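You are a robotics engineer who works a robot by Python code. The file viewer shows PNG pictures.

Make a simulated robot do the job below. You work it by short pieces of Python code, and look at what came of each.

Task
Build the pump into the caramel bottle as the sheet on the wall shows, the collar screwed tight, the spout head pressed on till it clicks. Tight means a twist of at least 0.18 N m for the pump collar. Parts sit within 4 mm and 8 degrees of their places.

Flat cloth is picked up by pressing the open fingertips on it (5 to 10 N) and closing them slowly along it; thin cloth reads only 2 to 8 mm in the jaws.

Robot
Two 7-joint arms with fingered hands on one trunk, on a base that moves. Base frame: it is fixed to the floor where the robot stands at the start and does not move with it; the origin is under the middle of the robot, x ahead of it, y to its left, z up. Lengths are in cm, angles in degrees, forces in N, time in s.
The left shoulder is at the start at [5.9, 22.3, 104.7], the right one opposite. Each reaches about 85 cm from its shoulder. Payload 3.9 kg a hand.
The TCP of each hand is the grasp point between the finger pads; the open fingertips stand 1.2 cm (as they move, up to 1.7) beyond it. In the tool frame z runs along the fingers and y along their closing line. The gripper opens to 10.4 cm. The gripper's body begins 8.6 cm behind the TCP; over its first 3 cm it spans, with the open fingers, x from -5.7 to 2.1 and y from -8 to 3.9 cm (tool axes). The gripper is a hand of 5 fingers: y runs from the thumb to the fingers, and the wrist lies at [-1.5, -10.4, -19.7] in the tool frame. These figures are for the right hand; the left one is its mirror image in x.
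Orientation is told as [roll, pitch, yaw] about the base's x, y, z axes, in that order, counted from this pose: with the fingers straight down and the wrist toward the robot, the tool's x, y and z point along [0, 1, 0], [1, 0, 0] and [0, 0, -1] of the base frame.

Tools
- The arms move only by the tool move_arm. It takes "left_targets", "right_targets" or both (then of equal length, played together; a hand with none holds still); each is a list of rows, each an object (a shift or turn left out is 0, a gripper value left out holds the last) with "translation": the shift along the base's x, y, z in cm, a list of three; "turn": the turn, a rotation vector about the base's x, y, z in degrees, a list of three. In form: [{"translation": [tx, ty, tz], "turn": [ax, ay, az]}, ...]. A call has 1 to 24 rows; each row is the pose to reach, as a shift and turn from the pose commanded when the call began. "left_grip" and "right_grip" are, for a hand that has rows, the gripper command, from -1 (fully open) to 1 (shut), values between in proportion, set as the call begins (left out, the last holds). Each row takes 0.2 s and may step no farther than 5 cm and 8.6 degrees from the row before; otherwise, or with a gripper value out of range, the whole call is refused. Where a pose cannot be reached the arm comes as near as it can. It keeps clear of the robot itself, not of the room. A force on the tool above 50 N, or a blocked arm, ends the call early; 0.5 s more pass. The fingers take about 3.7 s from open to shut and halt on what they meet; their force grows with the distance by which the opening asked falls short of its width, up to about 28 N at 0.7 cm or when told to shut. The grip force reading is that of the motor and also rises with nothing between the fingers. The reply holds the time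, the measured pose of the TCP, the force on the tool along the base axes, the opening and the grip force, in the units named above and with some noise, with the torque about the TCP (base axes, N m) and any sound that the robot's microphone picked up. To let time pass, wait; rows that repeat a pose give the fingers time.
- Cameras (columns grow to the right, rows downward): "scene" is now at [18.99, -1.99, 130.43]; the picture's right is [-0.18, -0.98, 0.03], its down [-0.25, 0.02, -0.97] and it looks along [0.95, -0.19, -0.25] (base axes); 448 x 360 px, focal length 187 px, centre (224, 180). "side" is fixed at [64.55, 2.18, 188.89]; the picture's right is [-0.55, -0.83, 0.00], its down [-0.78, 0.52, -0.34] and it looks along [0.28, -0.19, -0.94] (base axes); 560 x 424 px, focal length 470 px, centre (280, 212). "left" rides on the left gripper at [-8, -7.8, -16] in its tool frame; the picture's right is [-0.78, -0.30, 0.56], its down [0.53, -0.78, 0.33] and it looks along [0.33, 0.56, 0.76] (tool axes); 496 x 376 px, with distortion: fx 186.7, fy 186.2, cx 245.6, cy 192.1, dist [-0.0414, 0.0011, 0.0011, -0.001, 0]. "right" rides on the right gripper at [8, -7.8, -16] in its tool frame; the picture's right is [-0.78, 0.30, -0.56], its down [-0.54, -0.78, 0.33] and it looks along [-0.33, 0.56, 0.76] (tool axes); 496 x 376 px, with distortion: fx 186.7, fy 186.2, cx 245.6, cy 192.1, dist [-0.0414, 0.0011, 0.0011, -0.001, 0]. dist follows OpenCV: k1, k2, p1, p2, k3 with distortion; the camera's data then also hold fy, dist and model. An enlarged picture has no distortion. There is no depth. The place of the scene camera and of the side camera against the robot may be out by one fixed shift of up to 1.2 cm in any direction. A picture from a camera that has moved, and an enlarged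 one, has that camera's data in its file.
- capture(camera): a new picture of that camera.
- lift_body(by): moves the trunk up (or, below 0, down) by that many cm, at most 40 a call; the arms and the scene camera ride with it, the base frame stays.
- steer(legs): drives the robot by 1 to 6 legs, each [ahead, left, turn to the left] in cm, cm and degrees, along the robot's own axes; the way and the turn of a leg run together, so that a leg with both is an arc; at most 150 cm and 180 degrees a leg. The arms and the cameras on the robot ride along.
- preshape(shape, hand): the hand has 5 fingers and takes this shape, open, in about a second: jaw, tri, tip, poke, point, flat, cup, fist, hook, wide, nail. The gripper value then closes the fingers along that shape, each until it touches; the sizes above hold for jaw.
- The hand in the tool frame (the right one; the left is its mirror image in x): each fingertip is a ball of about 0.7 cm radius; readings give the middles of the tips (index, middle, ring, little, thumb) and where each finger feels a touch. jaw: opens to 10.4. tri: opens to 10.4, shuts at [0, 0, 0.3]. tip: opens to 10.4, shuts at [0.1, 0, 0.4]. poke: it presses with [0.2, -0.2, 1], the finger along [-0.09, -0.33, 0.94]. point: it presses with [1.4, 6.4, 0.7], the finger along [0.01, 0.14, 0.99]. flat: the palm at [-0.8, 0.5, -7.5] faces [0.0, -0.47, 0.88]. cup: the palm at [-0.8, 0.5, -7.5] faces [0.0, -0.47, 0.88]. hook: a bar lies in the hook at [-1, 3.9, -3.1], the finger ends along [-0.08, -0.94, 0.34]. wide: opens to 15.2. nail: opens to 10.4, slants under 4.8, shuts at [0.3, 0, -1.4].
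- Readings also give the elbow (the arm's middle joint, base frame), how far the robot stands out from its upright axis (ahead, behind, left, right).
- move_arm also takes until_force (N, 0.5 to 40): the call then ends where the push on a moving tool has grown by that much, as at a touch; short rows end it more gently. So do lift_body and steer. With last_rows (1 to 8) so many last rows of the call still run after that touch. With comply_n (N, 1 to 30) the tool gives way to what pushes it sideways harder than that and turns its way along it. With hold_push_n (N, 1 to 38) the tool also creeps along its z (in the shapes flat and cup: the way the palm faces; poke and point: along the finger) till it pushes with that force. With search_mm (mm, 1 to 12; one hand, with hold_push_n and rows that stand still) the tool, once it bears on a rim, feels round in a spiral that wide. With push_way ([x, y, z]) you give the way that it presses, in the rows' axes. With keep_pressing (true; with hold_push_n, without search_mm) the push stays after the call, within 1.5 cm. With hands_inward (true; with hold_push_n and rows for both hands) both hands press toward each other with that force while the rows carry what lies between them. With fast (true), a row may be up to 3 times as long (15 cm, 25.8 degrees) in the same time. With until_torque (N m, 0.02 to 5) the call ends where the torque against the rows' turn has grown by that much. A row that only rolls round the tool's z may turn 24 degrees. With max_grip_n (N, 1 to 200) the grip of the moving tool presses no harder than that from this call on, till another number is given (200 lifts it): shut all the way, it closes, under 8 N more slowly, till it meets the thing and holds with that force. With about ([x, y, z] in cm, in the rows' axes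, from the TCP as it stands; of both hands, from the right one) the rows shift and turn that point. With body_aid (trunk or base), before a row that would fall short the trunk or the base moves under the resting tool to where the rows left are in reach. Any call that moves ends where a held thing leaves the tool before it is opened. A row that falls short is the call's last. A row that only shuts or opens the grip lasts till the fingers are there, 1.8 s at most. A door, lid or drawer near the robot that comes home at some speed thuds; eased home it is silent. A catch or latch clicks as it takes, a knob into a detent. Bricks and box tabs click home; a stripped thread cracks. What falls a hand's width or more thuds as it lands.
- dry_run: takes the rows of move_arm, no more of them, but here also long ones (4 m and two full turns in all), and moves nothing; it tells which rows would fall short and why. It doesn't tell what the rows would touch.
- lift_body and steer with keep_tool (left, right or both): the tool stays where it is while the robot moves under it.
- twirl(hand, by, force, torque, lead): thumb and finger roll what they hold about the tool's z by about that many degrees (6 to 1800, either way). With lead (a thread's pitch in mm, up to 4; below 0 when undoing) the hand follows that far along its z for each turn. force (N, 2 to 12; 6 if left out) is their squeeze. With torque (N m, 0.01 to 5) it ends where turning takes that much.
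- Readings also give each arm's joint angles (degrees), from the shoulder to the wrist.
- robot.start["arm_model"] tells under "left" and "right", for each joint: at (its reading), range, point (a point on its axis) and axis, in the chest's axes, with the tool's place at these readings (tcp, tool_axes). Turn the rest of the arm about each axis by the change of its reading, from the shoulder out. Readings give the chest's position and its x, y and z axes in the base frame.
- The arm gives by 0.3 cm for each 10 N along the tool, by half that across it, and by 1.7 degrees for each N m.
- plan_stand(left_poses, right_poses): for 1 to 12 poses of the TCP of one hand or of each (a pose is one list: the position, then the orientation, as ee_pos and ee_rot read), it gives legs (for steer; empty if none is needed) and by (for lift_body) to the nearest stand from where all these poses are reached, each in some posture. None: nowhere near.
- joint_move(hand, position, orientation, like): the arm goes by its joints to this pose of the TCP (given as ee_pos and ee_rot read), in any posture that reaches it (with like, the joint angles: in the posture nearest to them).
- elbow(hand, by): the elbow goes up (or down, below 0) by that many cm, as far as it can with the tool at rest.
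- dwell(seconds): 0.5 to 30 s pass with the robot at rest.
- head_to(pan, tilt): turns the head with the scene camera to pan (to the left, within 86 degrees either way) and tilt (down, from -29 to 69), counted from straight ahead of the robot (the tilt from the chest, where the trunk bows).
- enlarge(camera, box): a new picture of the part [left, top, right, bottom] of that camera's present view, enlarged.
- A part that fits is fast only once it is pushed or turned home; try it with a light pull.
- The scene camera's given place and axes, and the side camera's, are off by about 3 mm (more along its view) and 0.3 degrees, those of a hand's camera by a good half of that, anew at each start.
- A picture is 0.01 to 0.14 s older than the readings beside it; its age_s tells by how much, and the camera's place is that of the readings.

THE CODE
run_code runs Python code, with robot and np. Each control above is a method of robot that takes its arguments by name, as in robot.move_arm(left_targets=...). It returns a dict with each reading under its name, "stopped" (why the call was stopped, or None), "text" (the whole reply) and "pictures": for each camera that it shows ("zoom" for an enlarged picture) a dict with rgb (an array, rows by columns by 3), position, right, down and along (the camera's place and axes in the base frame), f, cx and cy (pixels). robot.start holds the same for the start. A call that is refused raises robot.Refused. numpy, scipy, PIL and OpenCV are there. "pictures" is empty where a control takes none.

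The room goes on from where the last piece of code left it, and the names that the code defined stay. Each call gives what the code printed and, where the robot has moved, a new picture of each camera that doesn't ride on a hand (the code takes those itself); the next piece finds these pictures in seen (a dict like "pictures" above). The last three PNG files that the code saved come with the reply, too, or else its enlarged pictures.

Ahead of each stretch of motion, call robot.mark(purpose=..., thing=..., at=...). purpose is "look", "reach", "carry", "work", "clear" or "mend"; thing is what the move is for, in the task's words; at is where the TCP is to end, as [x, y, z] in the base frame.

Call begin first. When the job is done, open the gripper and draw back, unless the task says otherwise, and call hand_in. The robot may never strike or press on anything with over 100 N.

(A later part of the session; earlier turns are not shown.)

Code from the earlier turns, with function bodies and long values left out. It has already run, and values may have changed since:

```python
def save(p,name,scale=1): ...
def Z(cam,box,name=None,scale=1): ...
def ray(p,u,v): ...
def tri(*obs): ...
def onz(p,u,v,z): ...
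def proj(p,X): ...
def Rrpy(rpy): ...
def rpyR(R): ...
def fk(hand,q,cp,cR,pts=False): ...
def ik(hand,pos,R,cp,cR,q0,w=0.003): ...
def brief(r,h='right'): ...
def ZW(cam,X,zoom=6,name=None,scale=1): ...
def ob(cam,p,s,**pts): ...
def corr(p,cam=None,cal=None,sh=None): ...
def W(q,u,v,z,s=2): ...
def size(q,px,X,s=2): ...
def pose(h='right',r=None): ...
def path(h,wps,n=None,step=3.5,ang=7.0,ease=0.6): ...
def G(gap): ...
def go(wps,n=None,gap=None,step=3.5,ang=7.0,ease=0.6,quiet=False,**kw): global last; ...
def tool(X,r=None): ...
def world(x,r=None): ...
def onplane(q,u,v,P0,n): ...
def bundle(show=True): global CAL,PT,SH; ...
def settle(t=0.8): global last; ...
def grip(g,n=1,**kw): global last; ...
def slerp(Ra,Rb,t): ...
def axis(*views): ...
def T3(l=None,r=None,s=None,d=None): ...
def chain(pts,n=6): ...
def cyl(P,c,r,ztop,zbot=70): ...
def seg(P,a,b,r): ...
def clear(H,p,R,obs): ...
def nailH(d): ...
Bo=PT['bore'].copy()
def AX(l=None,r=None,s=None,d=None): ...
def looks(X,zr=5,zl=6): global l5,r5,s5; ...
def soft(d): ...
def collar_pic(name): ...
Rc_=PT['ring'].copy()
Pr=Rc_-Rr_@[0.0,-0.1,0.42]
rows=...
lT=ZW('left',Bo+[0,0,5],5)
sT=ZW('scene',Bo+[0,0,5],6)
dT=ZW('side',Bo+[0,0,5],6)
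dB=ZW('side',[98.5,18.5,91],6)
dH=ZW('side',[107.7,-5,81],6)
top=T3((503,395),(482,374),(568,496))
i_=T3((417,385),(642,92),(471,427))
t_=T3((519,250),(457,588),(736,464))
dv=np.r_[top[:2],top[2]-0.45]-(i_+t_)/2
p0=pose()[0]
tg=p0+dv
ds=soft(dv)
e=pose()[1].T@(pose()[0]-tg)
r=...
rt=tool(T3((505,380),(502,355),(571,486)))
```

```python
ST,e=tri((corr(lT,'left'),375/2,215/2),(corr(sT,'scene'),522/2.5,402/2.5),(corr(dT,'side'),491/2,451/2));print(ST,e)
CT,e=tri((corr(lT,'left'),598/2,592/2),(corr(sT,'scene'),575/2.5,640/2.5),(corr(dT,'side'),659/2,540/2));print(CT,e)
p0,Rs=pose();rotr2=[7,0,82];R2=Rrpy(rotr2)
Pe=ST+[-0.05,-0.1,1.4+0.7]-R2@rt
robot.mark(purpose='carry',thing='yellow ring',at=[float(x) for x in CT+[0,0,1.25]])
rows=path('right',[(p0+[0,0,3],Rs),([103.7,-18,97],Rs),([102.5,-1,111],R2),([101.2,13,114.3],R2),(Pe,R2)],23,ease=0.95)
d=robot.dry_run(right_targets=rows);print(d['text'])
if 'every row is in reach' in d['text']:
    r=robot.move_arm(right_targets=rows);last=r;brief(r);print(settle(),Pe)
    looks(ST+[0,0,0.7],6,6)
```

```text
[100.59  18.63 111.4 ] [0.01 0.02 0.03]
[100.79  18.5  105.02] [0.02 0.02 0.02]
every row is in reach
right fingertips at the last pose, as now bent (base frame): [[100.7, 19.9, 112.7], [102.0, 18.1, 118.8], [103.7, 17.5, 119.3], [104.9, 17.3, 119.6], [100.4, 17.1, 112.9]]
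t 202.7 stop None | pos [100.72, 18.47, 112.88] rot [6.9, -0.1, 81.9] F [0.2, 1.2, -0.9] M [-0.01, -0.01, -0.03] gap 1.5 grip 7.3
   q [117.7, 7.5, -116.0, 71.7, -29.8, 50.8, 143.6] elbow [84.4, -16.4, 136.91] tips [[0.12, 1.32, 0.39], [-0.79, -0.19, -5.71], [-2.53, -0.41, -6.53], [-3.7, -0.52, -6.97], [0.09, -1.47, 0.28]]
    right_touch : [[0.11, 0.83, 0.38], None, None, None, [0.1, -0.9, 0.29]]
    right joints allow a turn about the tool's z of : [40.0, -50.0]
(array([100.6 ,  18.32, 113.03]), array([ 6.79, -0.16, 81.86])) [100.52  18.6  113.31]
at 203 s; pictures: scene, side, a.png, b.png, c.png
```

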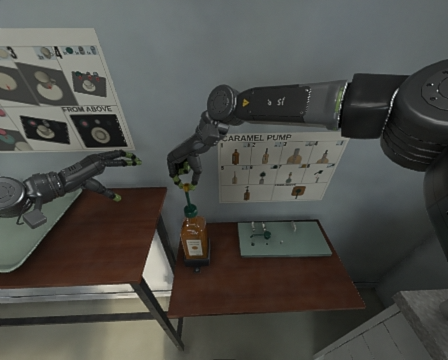

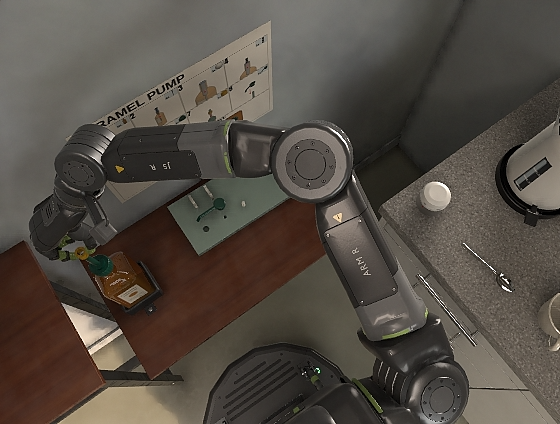

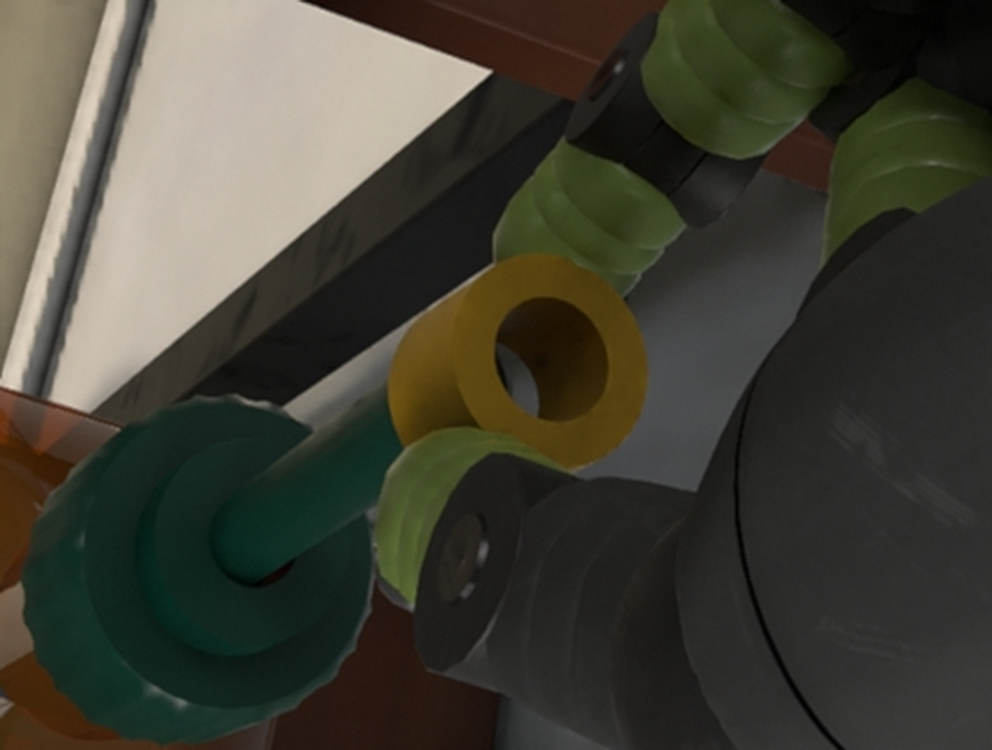

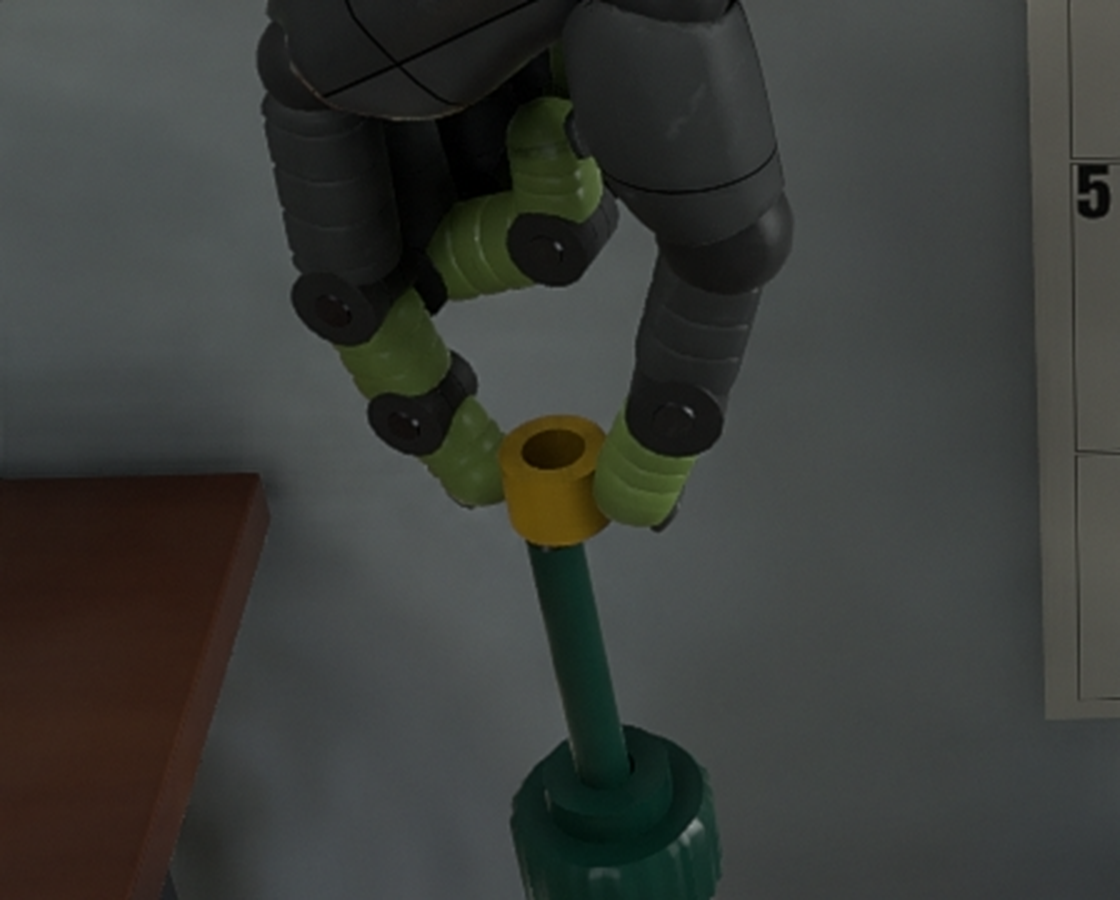

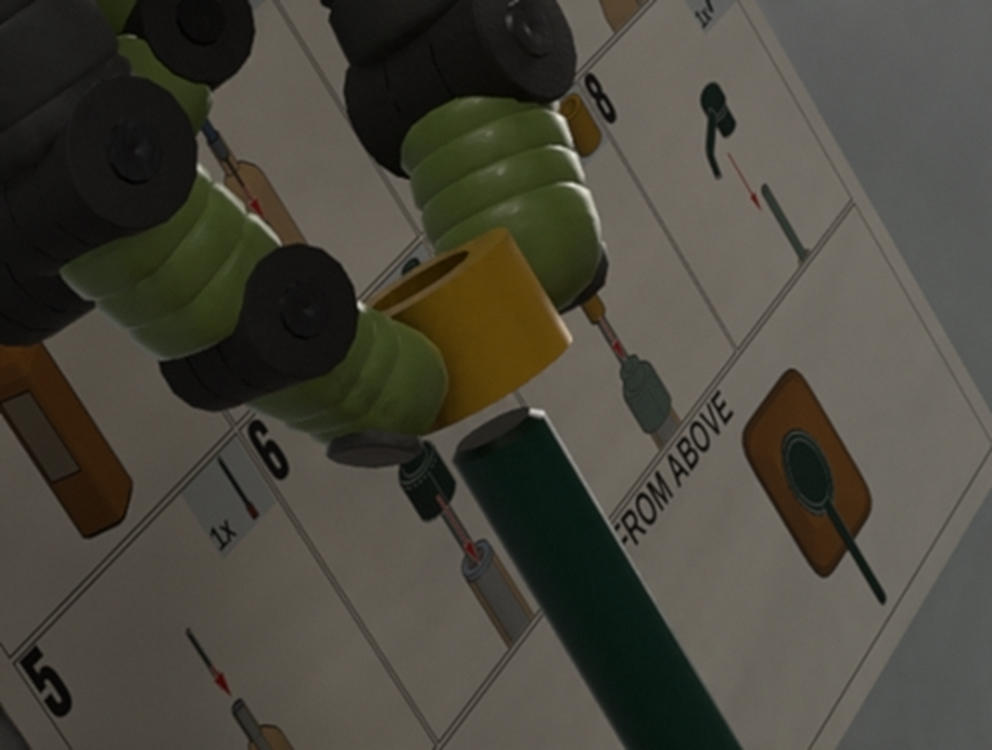

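```python
axs=AX(((501,436),(690,750)),None,((556,545),(603,768)))
axc=AX(((423,281),(491,392)),None,((553,449),(563,511)))
h_=T3((423,281),(552,360),(553,449))
print('stem',axs(111.4),axs(105),'ring',axc(113.25),axc(111.85))
dv=axs(111.4)-axc(111.85);print(dv)
p0=pose()[0]
r=go([(p0+[dv[0]*.7,dv[1]*.8,-0.2],None)],n=1,quiet=True);print(settle(0.5),pose()[0]-p0)
looks(ST+[0,0,0.7],6,6)
```

```text
[100.66  18.32 113.12] [0.04 0.07 0.1 ] tool [-0.05  0.01 -0.1 ]
stem [100.6   18.62 111.4 ] [100.75  18.5  105.  ] ring [100.6   18.37 113.25] [100.59  18.38 111.85]
[ 0.01  0.24 -0.45]
(array([100.63,  18.67, 112.86]), array([ 6.66, -0.11, 81.94])) [ 0.04  0.35 -0.16]
at 203 s; pictures: scene, side, a.png, b.png, c.png
```

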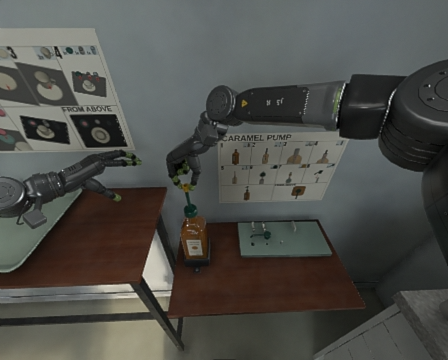

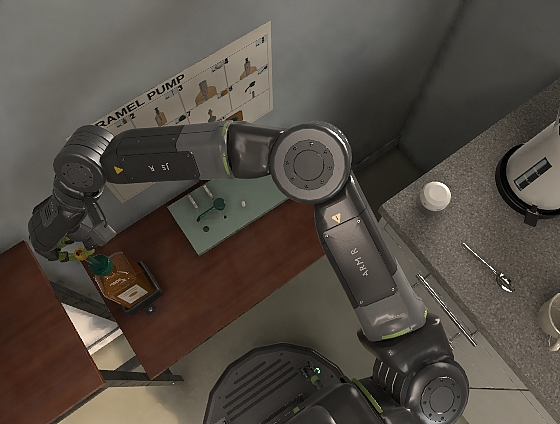

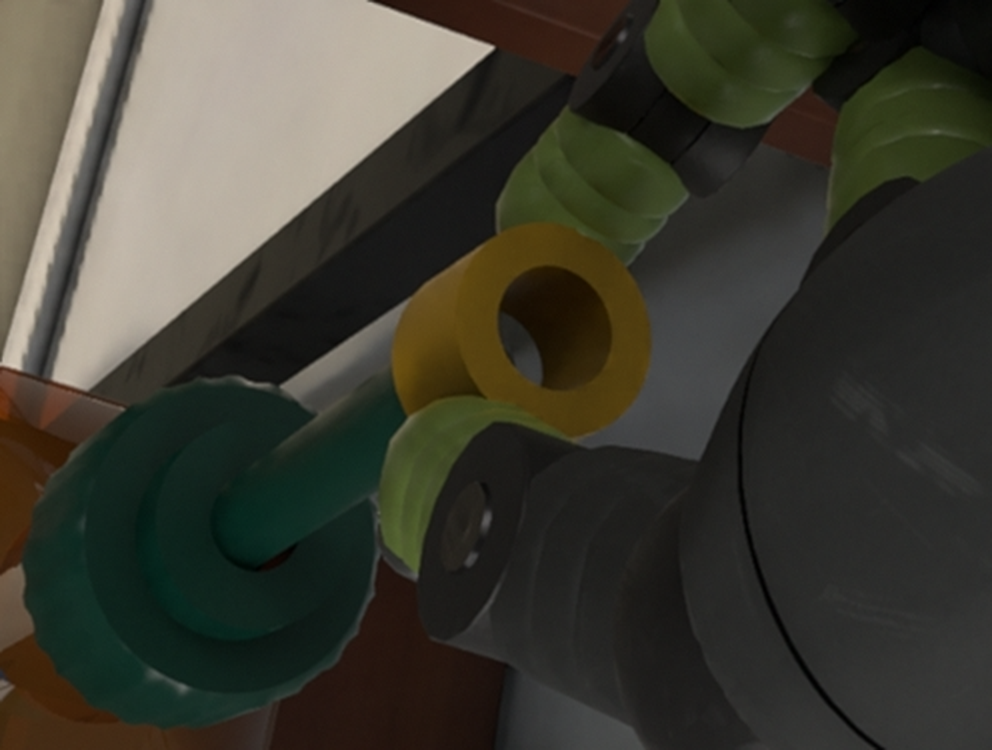

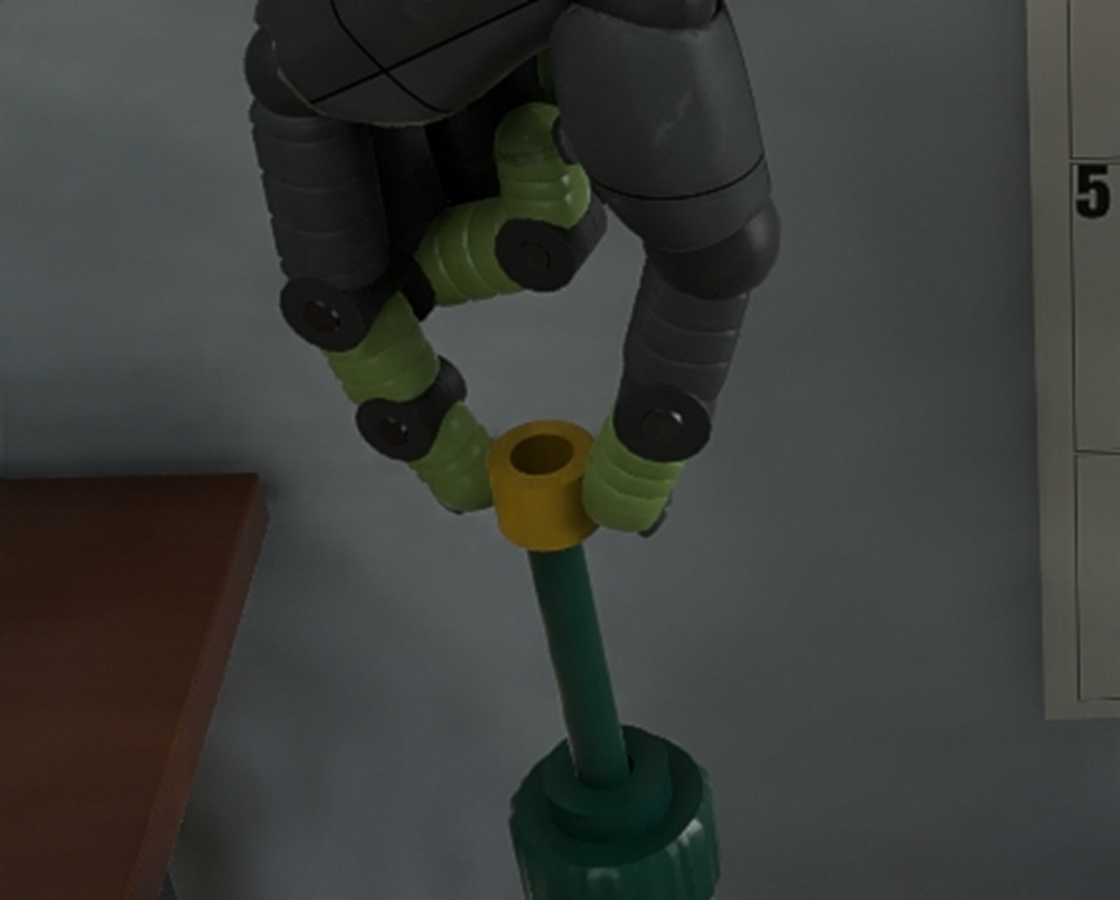

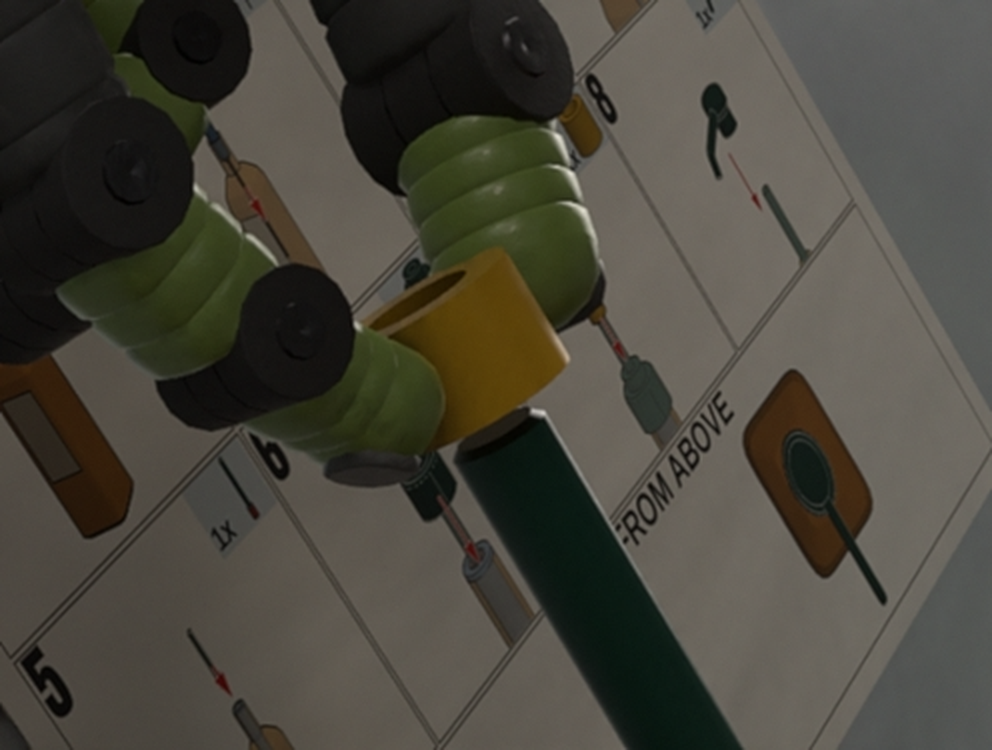

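```python
axs=AX(((502,436),(691,750)),None,((556,548),(603,768)))
axc=AX(((420,301),(488,412)),None,((541,454),(551,517)))
print(axs(111.4)-axc(111.65))
p0=pose()[0]
r=go([(p0+[0,0,-1.6],None)],n=6,until_force=3,ease=0.8);print(settle(0.0),pose()[0]-p0)
looks(ST+[0,0,-1.5],5,5)
```

```text
[-0.01  0.02 -0.25]
t 204.9 stop None | pos [100.62, 18.6, 111.43] rot [6.9, -0.1, 81.9] F [-0.8, 0.3, 0.2] M [0.02, -0.03, -0.01] gap 1.5 grip 6.8
   q [116.4, 7.3, -116.6, 72.4, -30.4, 49.0, 143.3] elbow [84.79, -16.05, 135.86] tips [[0.12, 1.32, 0.39], [-0.79, -0.19, -5.71], [-2.53, -0.41, -6.53], [-3.7, -0.52, -6.97], [-0.02, -1.48, 0.28]]
    right_touch : [[0.17, 0.95, 0.33], None, None, None, [-0.08, -0.91, 0.32]]
    right joints allow a turn about the tool's z of : [40.0, -50.0]
(array([100.55,  18.57, 111.4 ]), array([ 6.79, -0.2 , 81.89])) [-0.08 -0.11 -1.46]
at 205 s; pictures: scene, side, a.png, b.png, c.png
```

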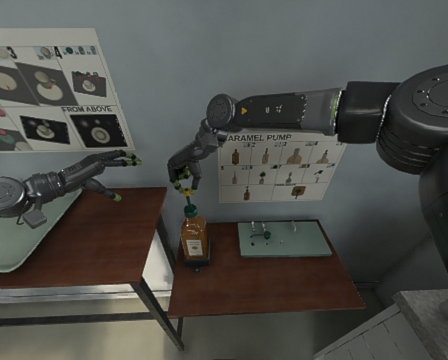

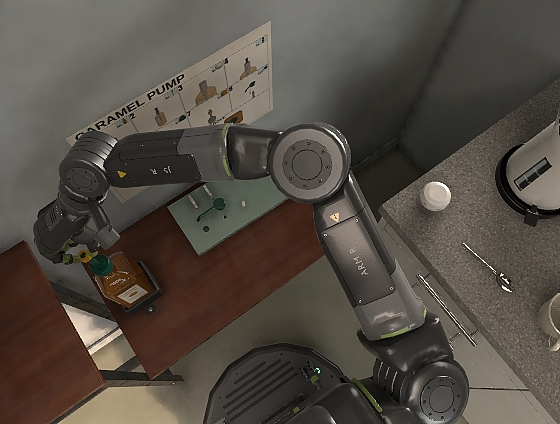

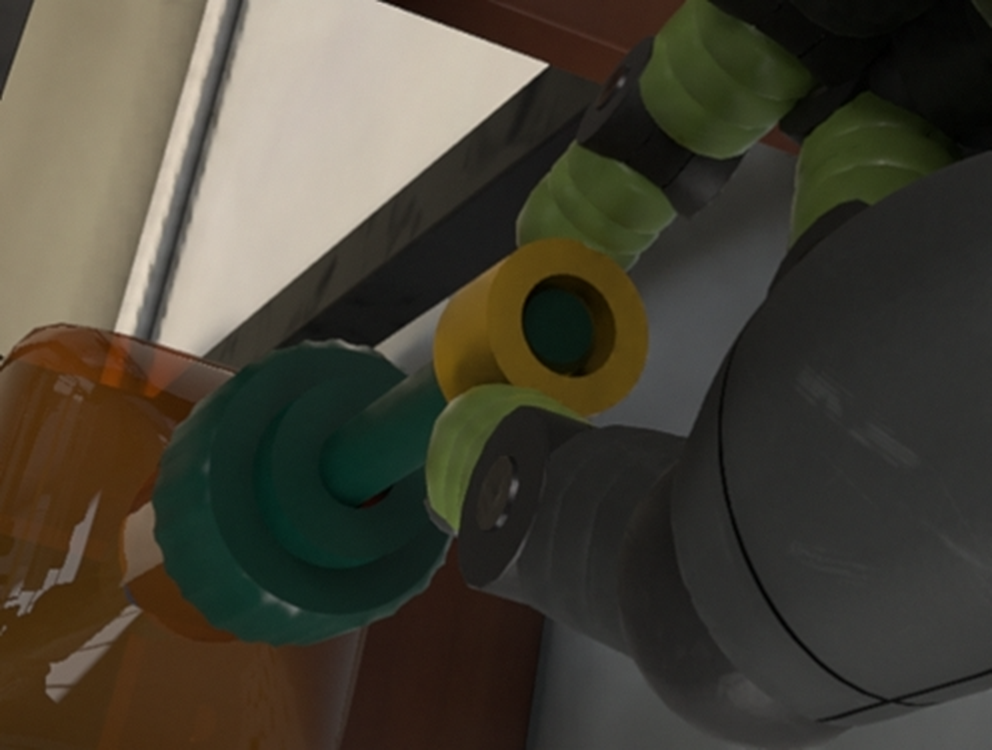

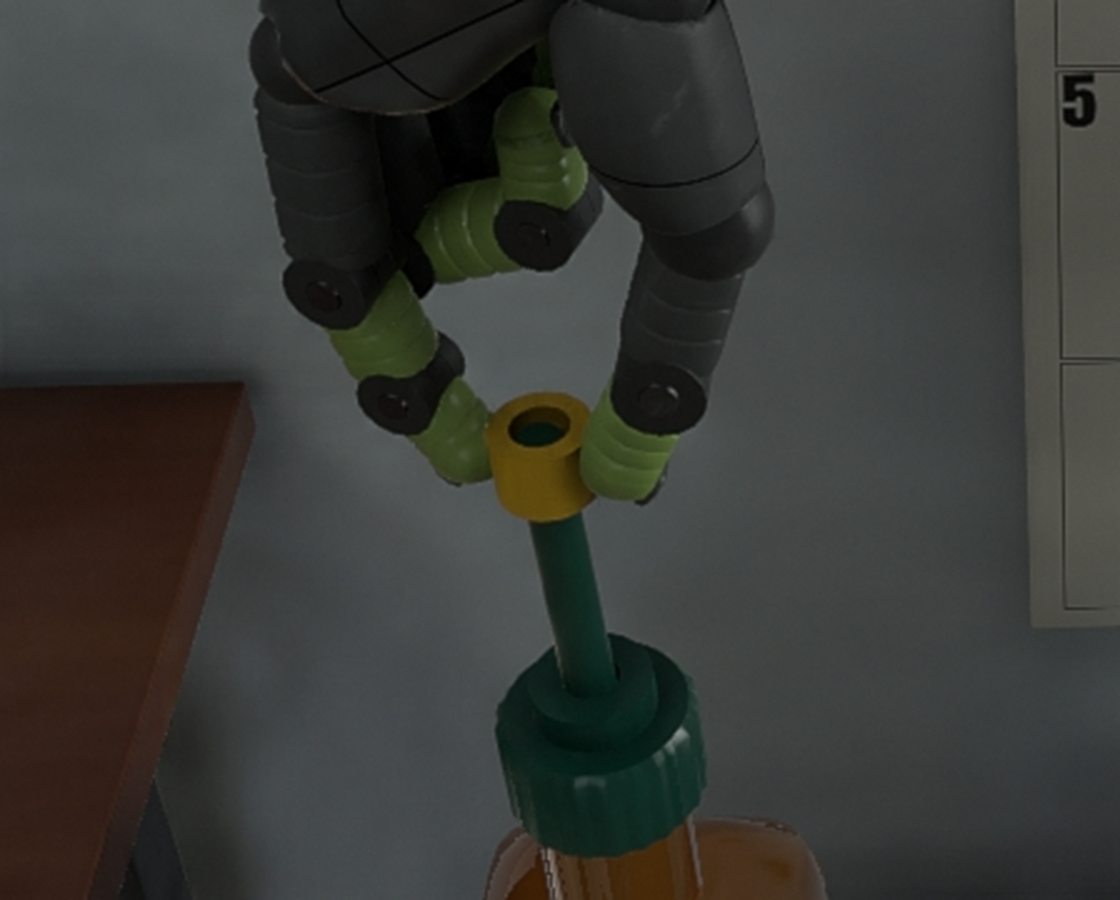

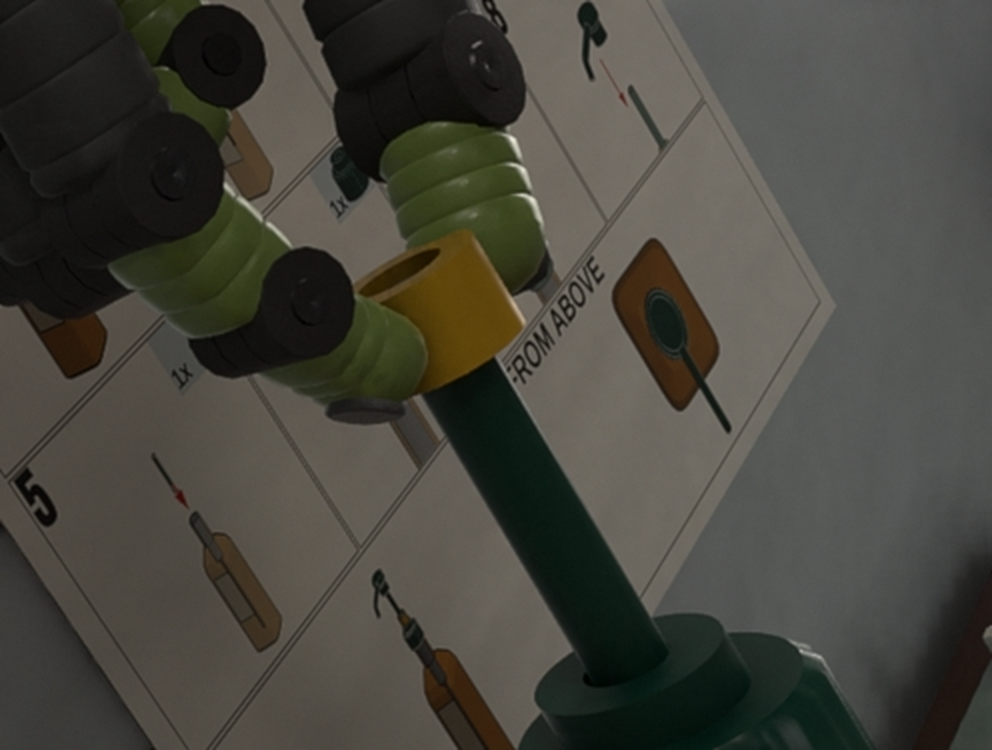

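```python
p0=pose()[0]
r=go([(p0+[0.15,-0.05,-5.05],None)],n=11,until_force=4,ease=0.7);print(settle(0.0),pose()[0]-p0)
if pose()[0][2]<106.7:
    robot.mark(purpose='clear',thing='yellow ring',at=[101,18.5,114])
    r=grip(G(4.1));settle(0.3)
l5=ZW('left',Bo+[0,0,3.5],5,'a.png',2)
save(dB,'b.png',2);save(dH,'c.png',2)
```

```text
t 207.6 stop None | pos [100.76, 18.77, 106.47] rot [6.9, -0.1, 81.9] F [-0.2, -0.6, 0.5] M [-0.01, 0.0, 0.01] gap 1.54 grip 7.2
   q [112.1, 7.0, -118.7, 73.9, -32.2, 44.0, 141.9] elbow [85.65, -16.19, 133.7] tips [[0.12, 1.32, 0.39], [-0.79, -0.19, -5.71], [-2.53, -0.41, -6.53], [-3.7, -0.52, -6.97], [0.11, -1.44, 0.31]]
    right_touch : [[0.05, 0.84, 0.39], None, None, None, [0.09, -0.91, 0.27]]
    right joints allow a turn about the tool's z of : [30.0, -50.0]
(array([100.66,  18.73, 106.51]), array([ 6.74, -0.17, 81.91])) [ 0.11  0.16 -4.89]
t 209.5 stop None | pos [100.73, 18.81, 106.47] rot [6.9, -0.1, 81.9] F [0.7, -0.9, 0.9] M [-0.01, -0.02, 0.0] gap 4.05 grip 0.1
   q [112.1, 7.0, -118.6, 73.9, -32.2, 44.0, 141.9] elbow [85.65, -16.19, 133.7] tips [[-0.08, 2.71, 0.33], [-0.87, -0.3, -4.66], [-2.5, -0.56, -5.59], [-3.76, -0.84, -6.22], [0.0, -2.79, 0.31]]
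    left_mean force : [-0.01, 0.13, 0.08]
    right_mean force : [0.06, -0.43, -0.17]
    right joints allow a turn about the tool's z of : [30.0, -50.0]
at 209 s; pictures: scene, side, a.png, b.png, c.png
```

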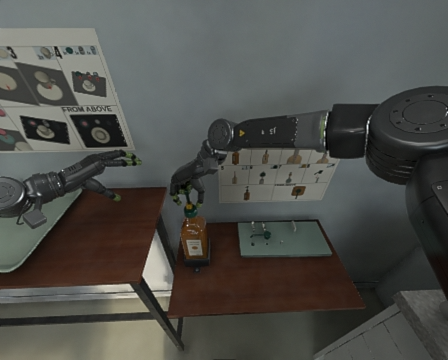

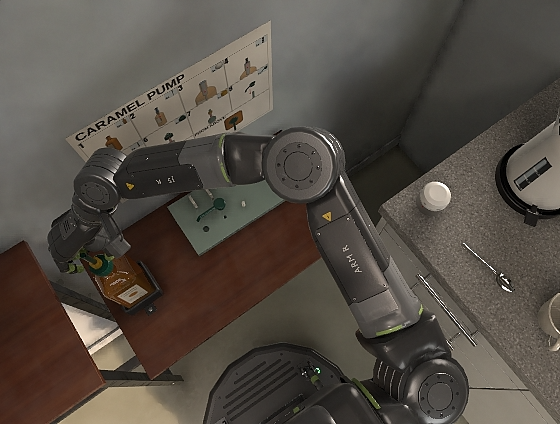

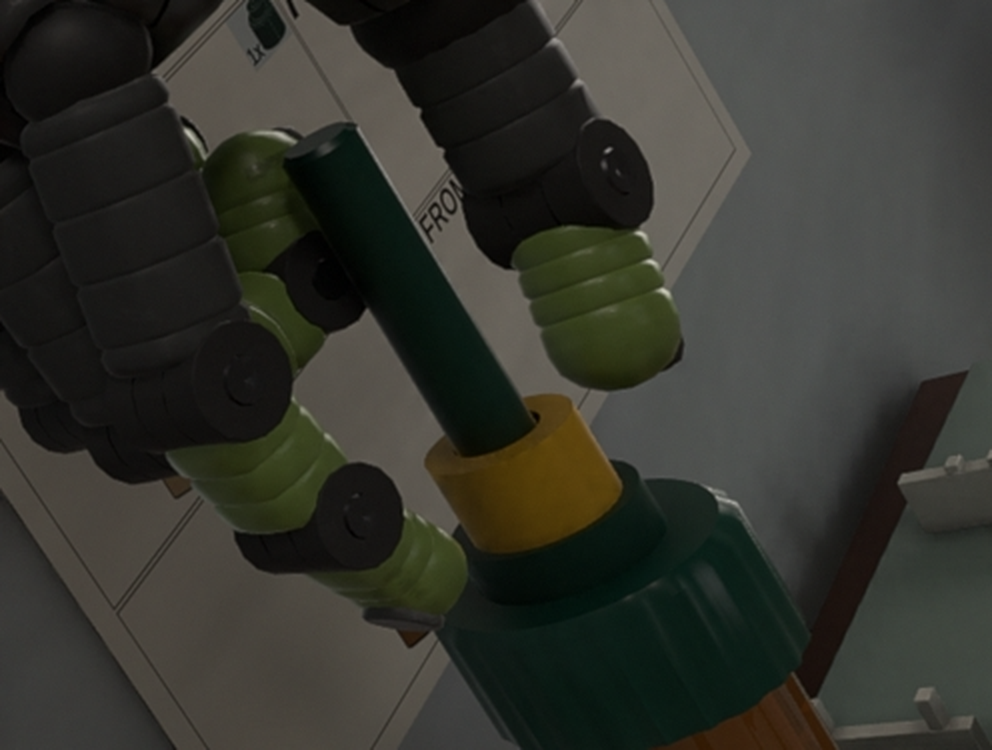

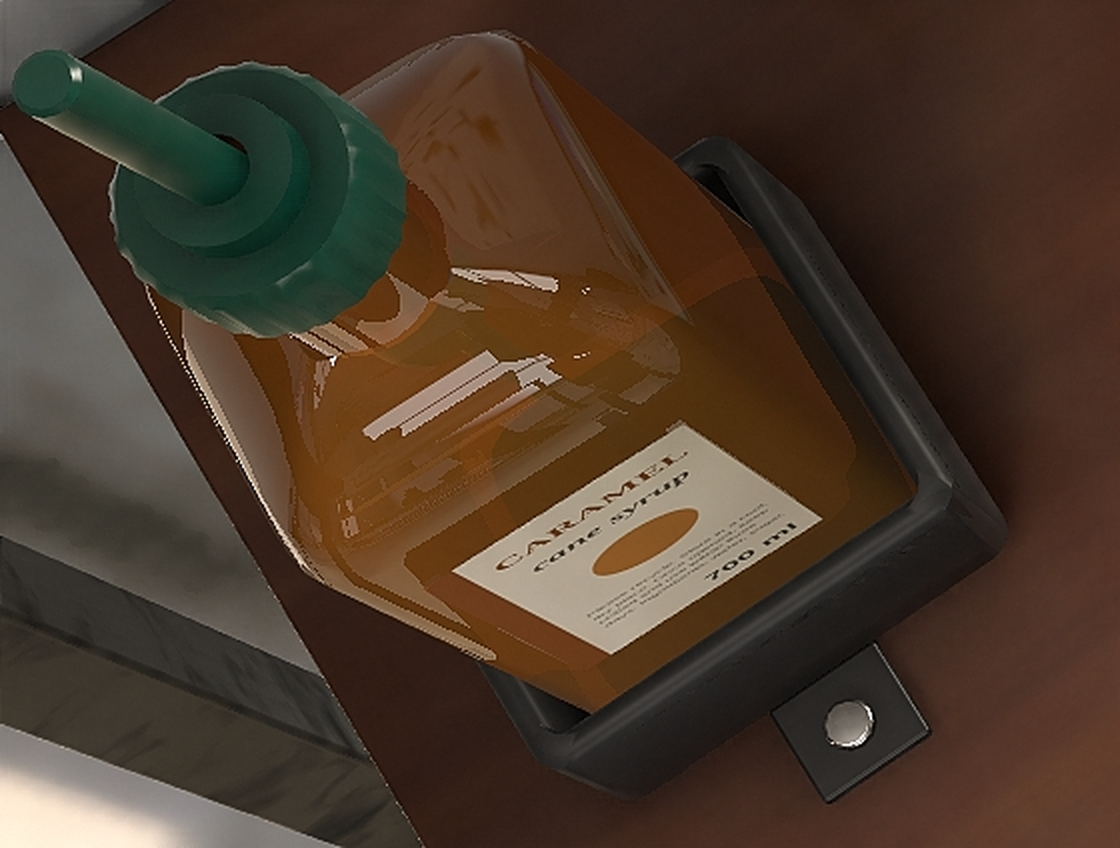

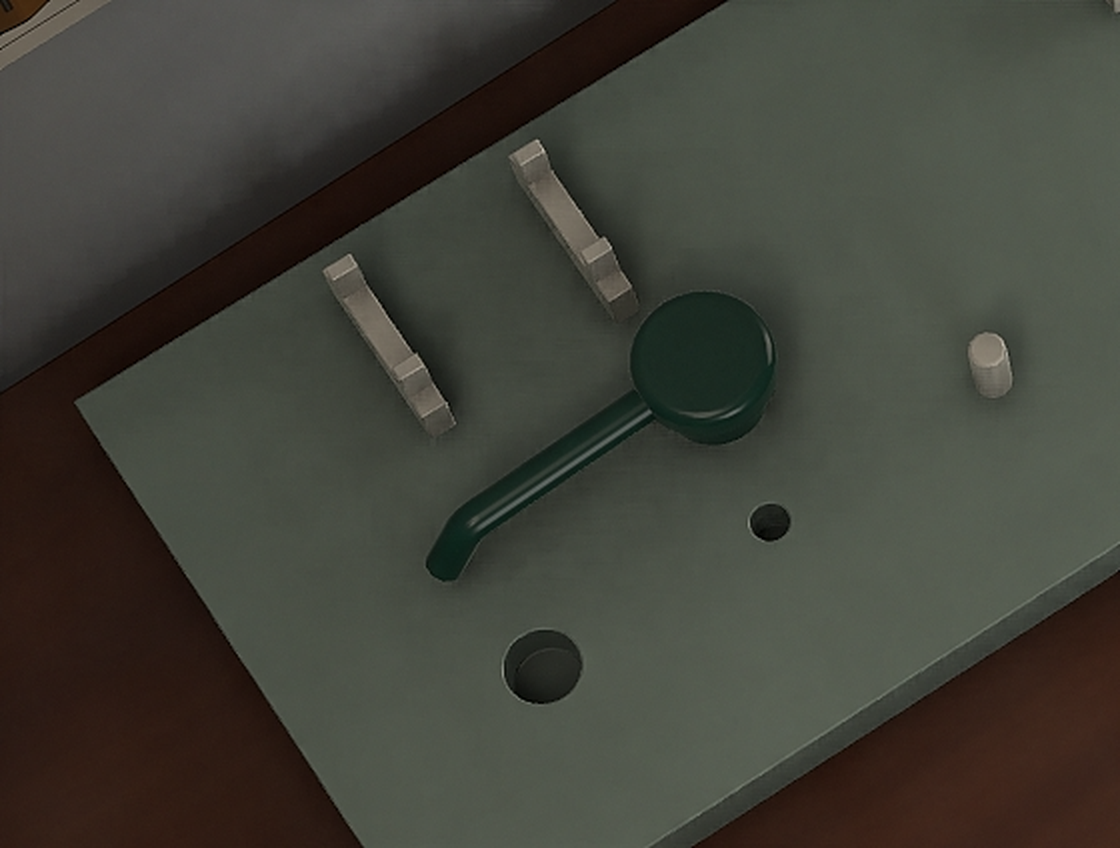

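```python
q=corr(dB,'side')
def az(v): return np.degrees(np.arctan2(v[1],v[0]))
print('label',az(W(q,452,571,93.97)-W(q,684,422,93.97))-90,az(W(q,611,654,85)-W(q,822,519,85))-90)
q=corr(dH,'side');hc=W(q,702,355,82.06);print('head',hc,'spout',az(W(q,472,523,81.22)-hc),az(W(q,443,568,79.85)-hc))
p0,Rs=pose();roth=[0,0,-16];Rh=Rrpy(roth)
Hc=np.r_[PT['head'][:2],81.56];Ph=Hc-Rh@[0,-0.1,0.38]
sh=-Rs[:,0]*0.35;sh[2]=0
rows=path('right',[(p0+sh+[0,0,1.0],Rs),(p0+sh*1.3+[0,0,6.3],slerp(Rs,Rh,.03)),([101.8,13.5,114.8],slerp(Rs,Rh,.08)),([103.5,0,106],slerp(Rs,Rh,.25)),([106,-7.5,94],slerp(Rs,Rh,.7)),(Ph+[0,0,2.8],Rh)],24,ease=0.9)
print([np.round(x['translation'],1).tolist() for x in rows[:9]])
d=robot.dry_run(right_targets=rows);print(d['text'])
```

```text
label 1.456529082241346 1.0297435409592595
head [107.75  -8.39  82.06] spout 92.46221863430732 92.00184500319544
[[0.2, -0.0, 0.5], [0.4, -0.1, 1.6], [0.4, -0.1, 3.3], [0.4, -0.1, 5.4], [0.6, -1.2, 7.3], [1.0, -3.9, 8.2], [1.4, -7.1, 8.0], [1.7, -10.2, 6.7], [2.1, -13.2, 4.7]]
right hand would fall short: row 17, 18, 19, 20, 21, 22, 23, 24 (row 17: joint 5, 7 at its end (1 is at the shoulder); short by 2.1 cm and 7.0 degrees; another posture of the arm reaches the last pose; with body_aid the robot looks for a place from which the rows are in reach)
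right fingertips at the last pose, as now bent (base frame): [[110.6, -9.2, 84.1], [107.5, -9.3, 89.2], [106.8, -10.7, 90.1], [106.2, -11.8, 90.7], [105.3, -7.7, 84.2]]
at 209 s; pictures: scene, side
```

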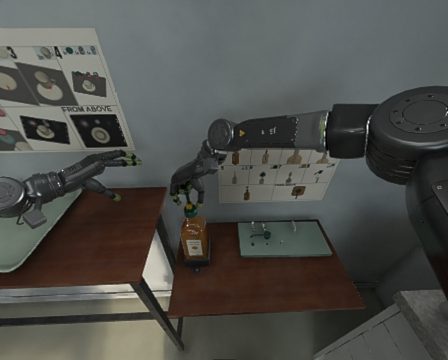

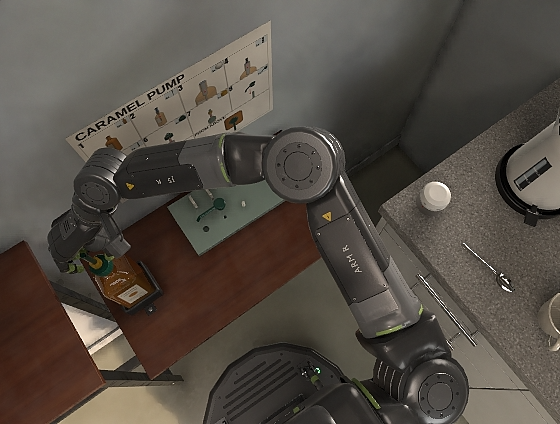

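```python
good=[]
for pit in (-8,-14,-20,-26,-32):
  for rl in (0,10):
    wps=[(p0+sh+[0,0,1.0],Rs),(p0+sh*1.3+[0,0,6.3],slerp(Rs,Rh,.03)),([101.8,13.5,114.8],Rrpy([6,pit*.2,74])),([103.5,1,106],Rrpy([rl*.7+2,pit*.8,58])),([106,-7,95],Rrpy([rl*.5,pit,20])),(Ph+[0,0,2.8],Rh)]
    rows=path('right',wps,24,ease=0.9)
    d=robot.dry_run(right_targets=rows);ok='every row is in reach' in d['text'];print(pit,rl,d['text'][:130].replace('\n',' '))
    if ok: good.append((pit,rl,rows))
```

```text
-8 0 right hand would fall short: row 17, 18, 19, 20, 21, 22, 23, 24 (row 17: joint 5, 7 at its end (1 is at the shoulder); short by 2.
-8 10 right hand would fall short: row 17, 18, 19, 20, 21, 22, 23, 24 (row 17: joint 5, 7 at its end (1 is at the shoulder); short by 1.
-14 0 right hand would fall short: row 16, 17, 18, 19, 20, 21, 22, 23, 24 (row 16: joint 5, 7 at its end (1 is at the shoulder); short b
-14 10 right hand would fall short: row 17, 18, 19, 20, 21, 22, 23, 24 (row 17: joint 5, 7 at its end (1 is at the shoulder); short by 1.
-20 0 every row is in reach right fingertips at the last pose, as now bent (base frame): [[110.6, -9.2, 84.1], [107.5, -9.3, 89.2], [106
-20 10 every row is in reach right fingertips at the last pose, as now bent (base frame): [[110.6, -9.2, 84.1], [107.5, -9.3, 89.2], [106
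-26 0 every row is in reach right fingertips at the last pose, as now bent (base frame): [[110.6, -9.2, 84.1], [107.5, -9.3, 89.2], [106
-26 10 every row is in reach right fingertips at the last pose, as now bent (base frame): [[110.6, -9.2, 84.1], [107.5, -9.3, 89.2], [106
-32 0 every row is in reach right fingertips at the last pose, as now bent (base frame): [[110.6, -9.2, 84.1], [107.5, -9.3, 89.2], [106
-32 10 every row is in reach right fingertips at the last pose, as now bent (base frame): [[110.6, -9.2, 84.1], [107.5, -9.3, 89.2], [106
at 209 s; pictures: scene, side
```

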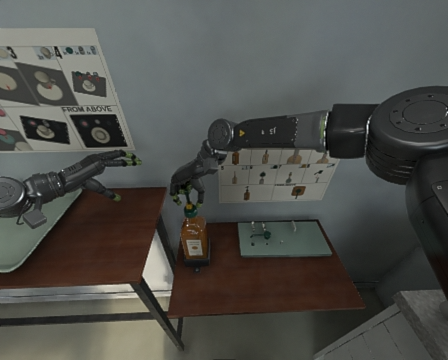

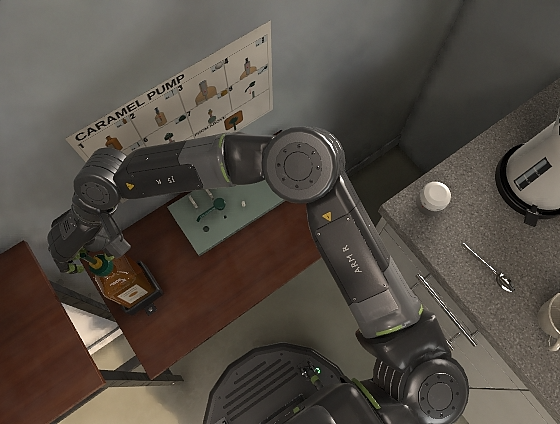

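```python
pit=-26
wps=[(p0+sh+[0,0,1.0],Rs),(p0+sh*1.3+[0,0,6.3],slerp(Rs,Rh,.03)),([101.8,13.5,114.8],Rrpy([6,pit*.2,74])),([103.5,1,106],Rrpy([2,pit*.8,58])),([106,-7,95.5],Rrpy([0,pit,20])),(Ph+[0,0,3.6],Rh)]
rows=path('right',wps,24,ease=0.9)
d=robot.dry_run(right_targets=rows);print(d['text'])
if 'every row is in reach' in d['text']:
    robot.mark(purpose='reach',thing='spout head',at=[float(x) for x in Ph])
    r=robot.move_arm(right_targets=rows);last=r;brief(r);print(settle(),Ph)
    lT=ZW('left',Bo+[0,0,5],5);sT=ZW('scene',Bo+[0,0,5],6);dT=ZW('side',Bo+[0,0,5],6)
    looks(Hc+[0,0,1.5],4,6)
```

```text
every row is in reach
right fingertips at the last pose, as now bent (base frame): [[110.6, -9.2, 84.9], [107.5, -9.3, 90.0], [106.8, -10.7, 90.9], [106.2, -11.8, 91.5], [105.3, -7.7, 85.0]]
t 214.7 stop None | pos [107.85, -8.67, 85.31] rot [-0.2, 0.3, -16.3] F [0.5, 0.4, -0.1] M [0.03, -0.02, 0.0] gap 4.05 grip 0.0
   q [90.9, 30.2, -122.9, 92.3, 45.0, -58.1, 103.2] elbow [83.95, -28.59, 121.74] tips [[-0.08, 2.71, 0.33], [-0.87, -0.3, -4.66], [-2.52, -0.68, -5.6], [-3.57, -0.91, -6.26], [0.0, -2.79, 0.31]]
    right joints allow a turn about the tool's z of : [110.0, -50.0]
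(array([108.03,  -8.44,  85.41]), array([ -0.32,   0.21, -16.31])) [107.87  -8.44  81.94]
at 215 s; pictures: scene, side, a.png, b.png, c.png
```

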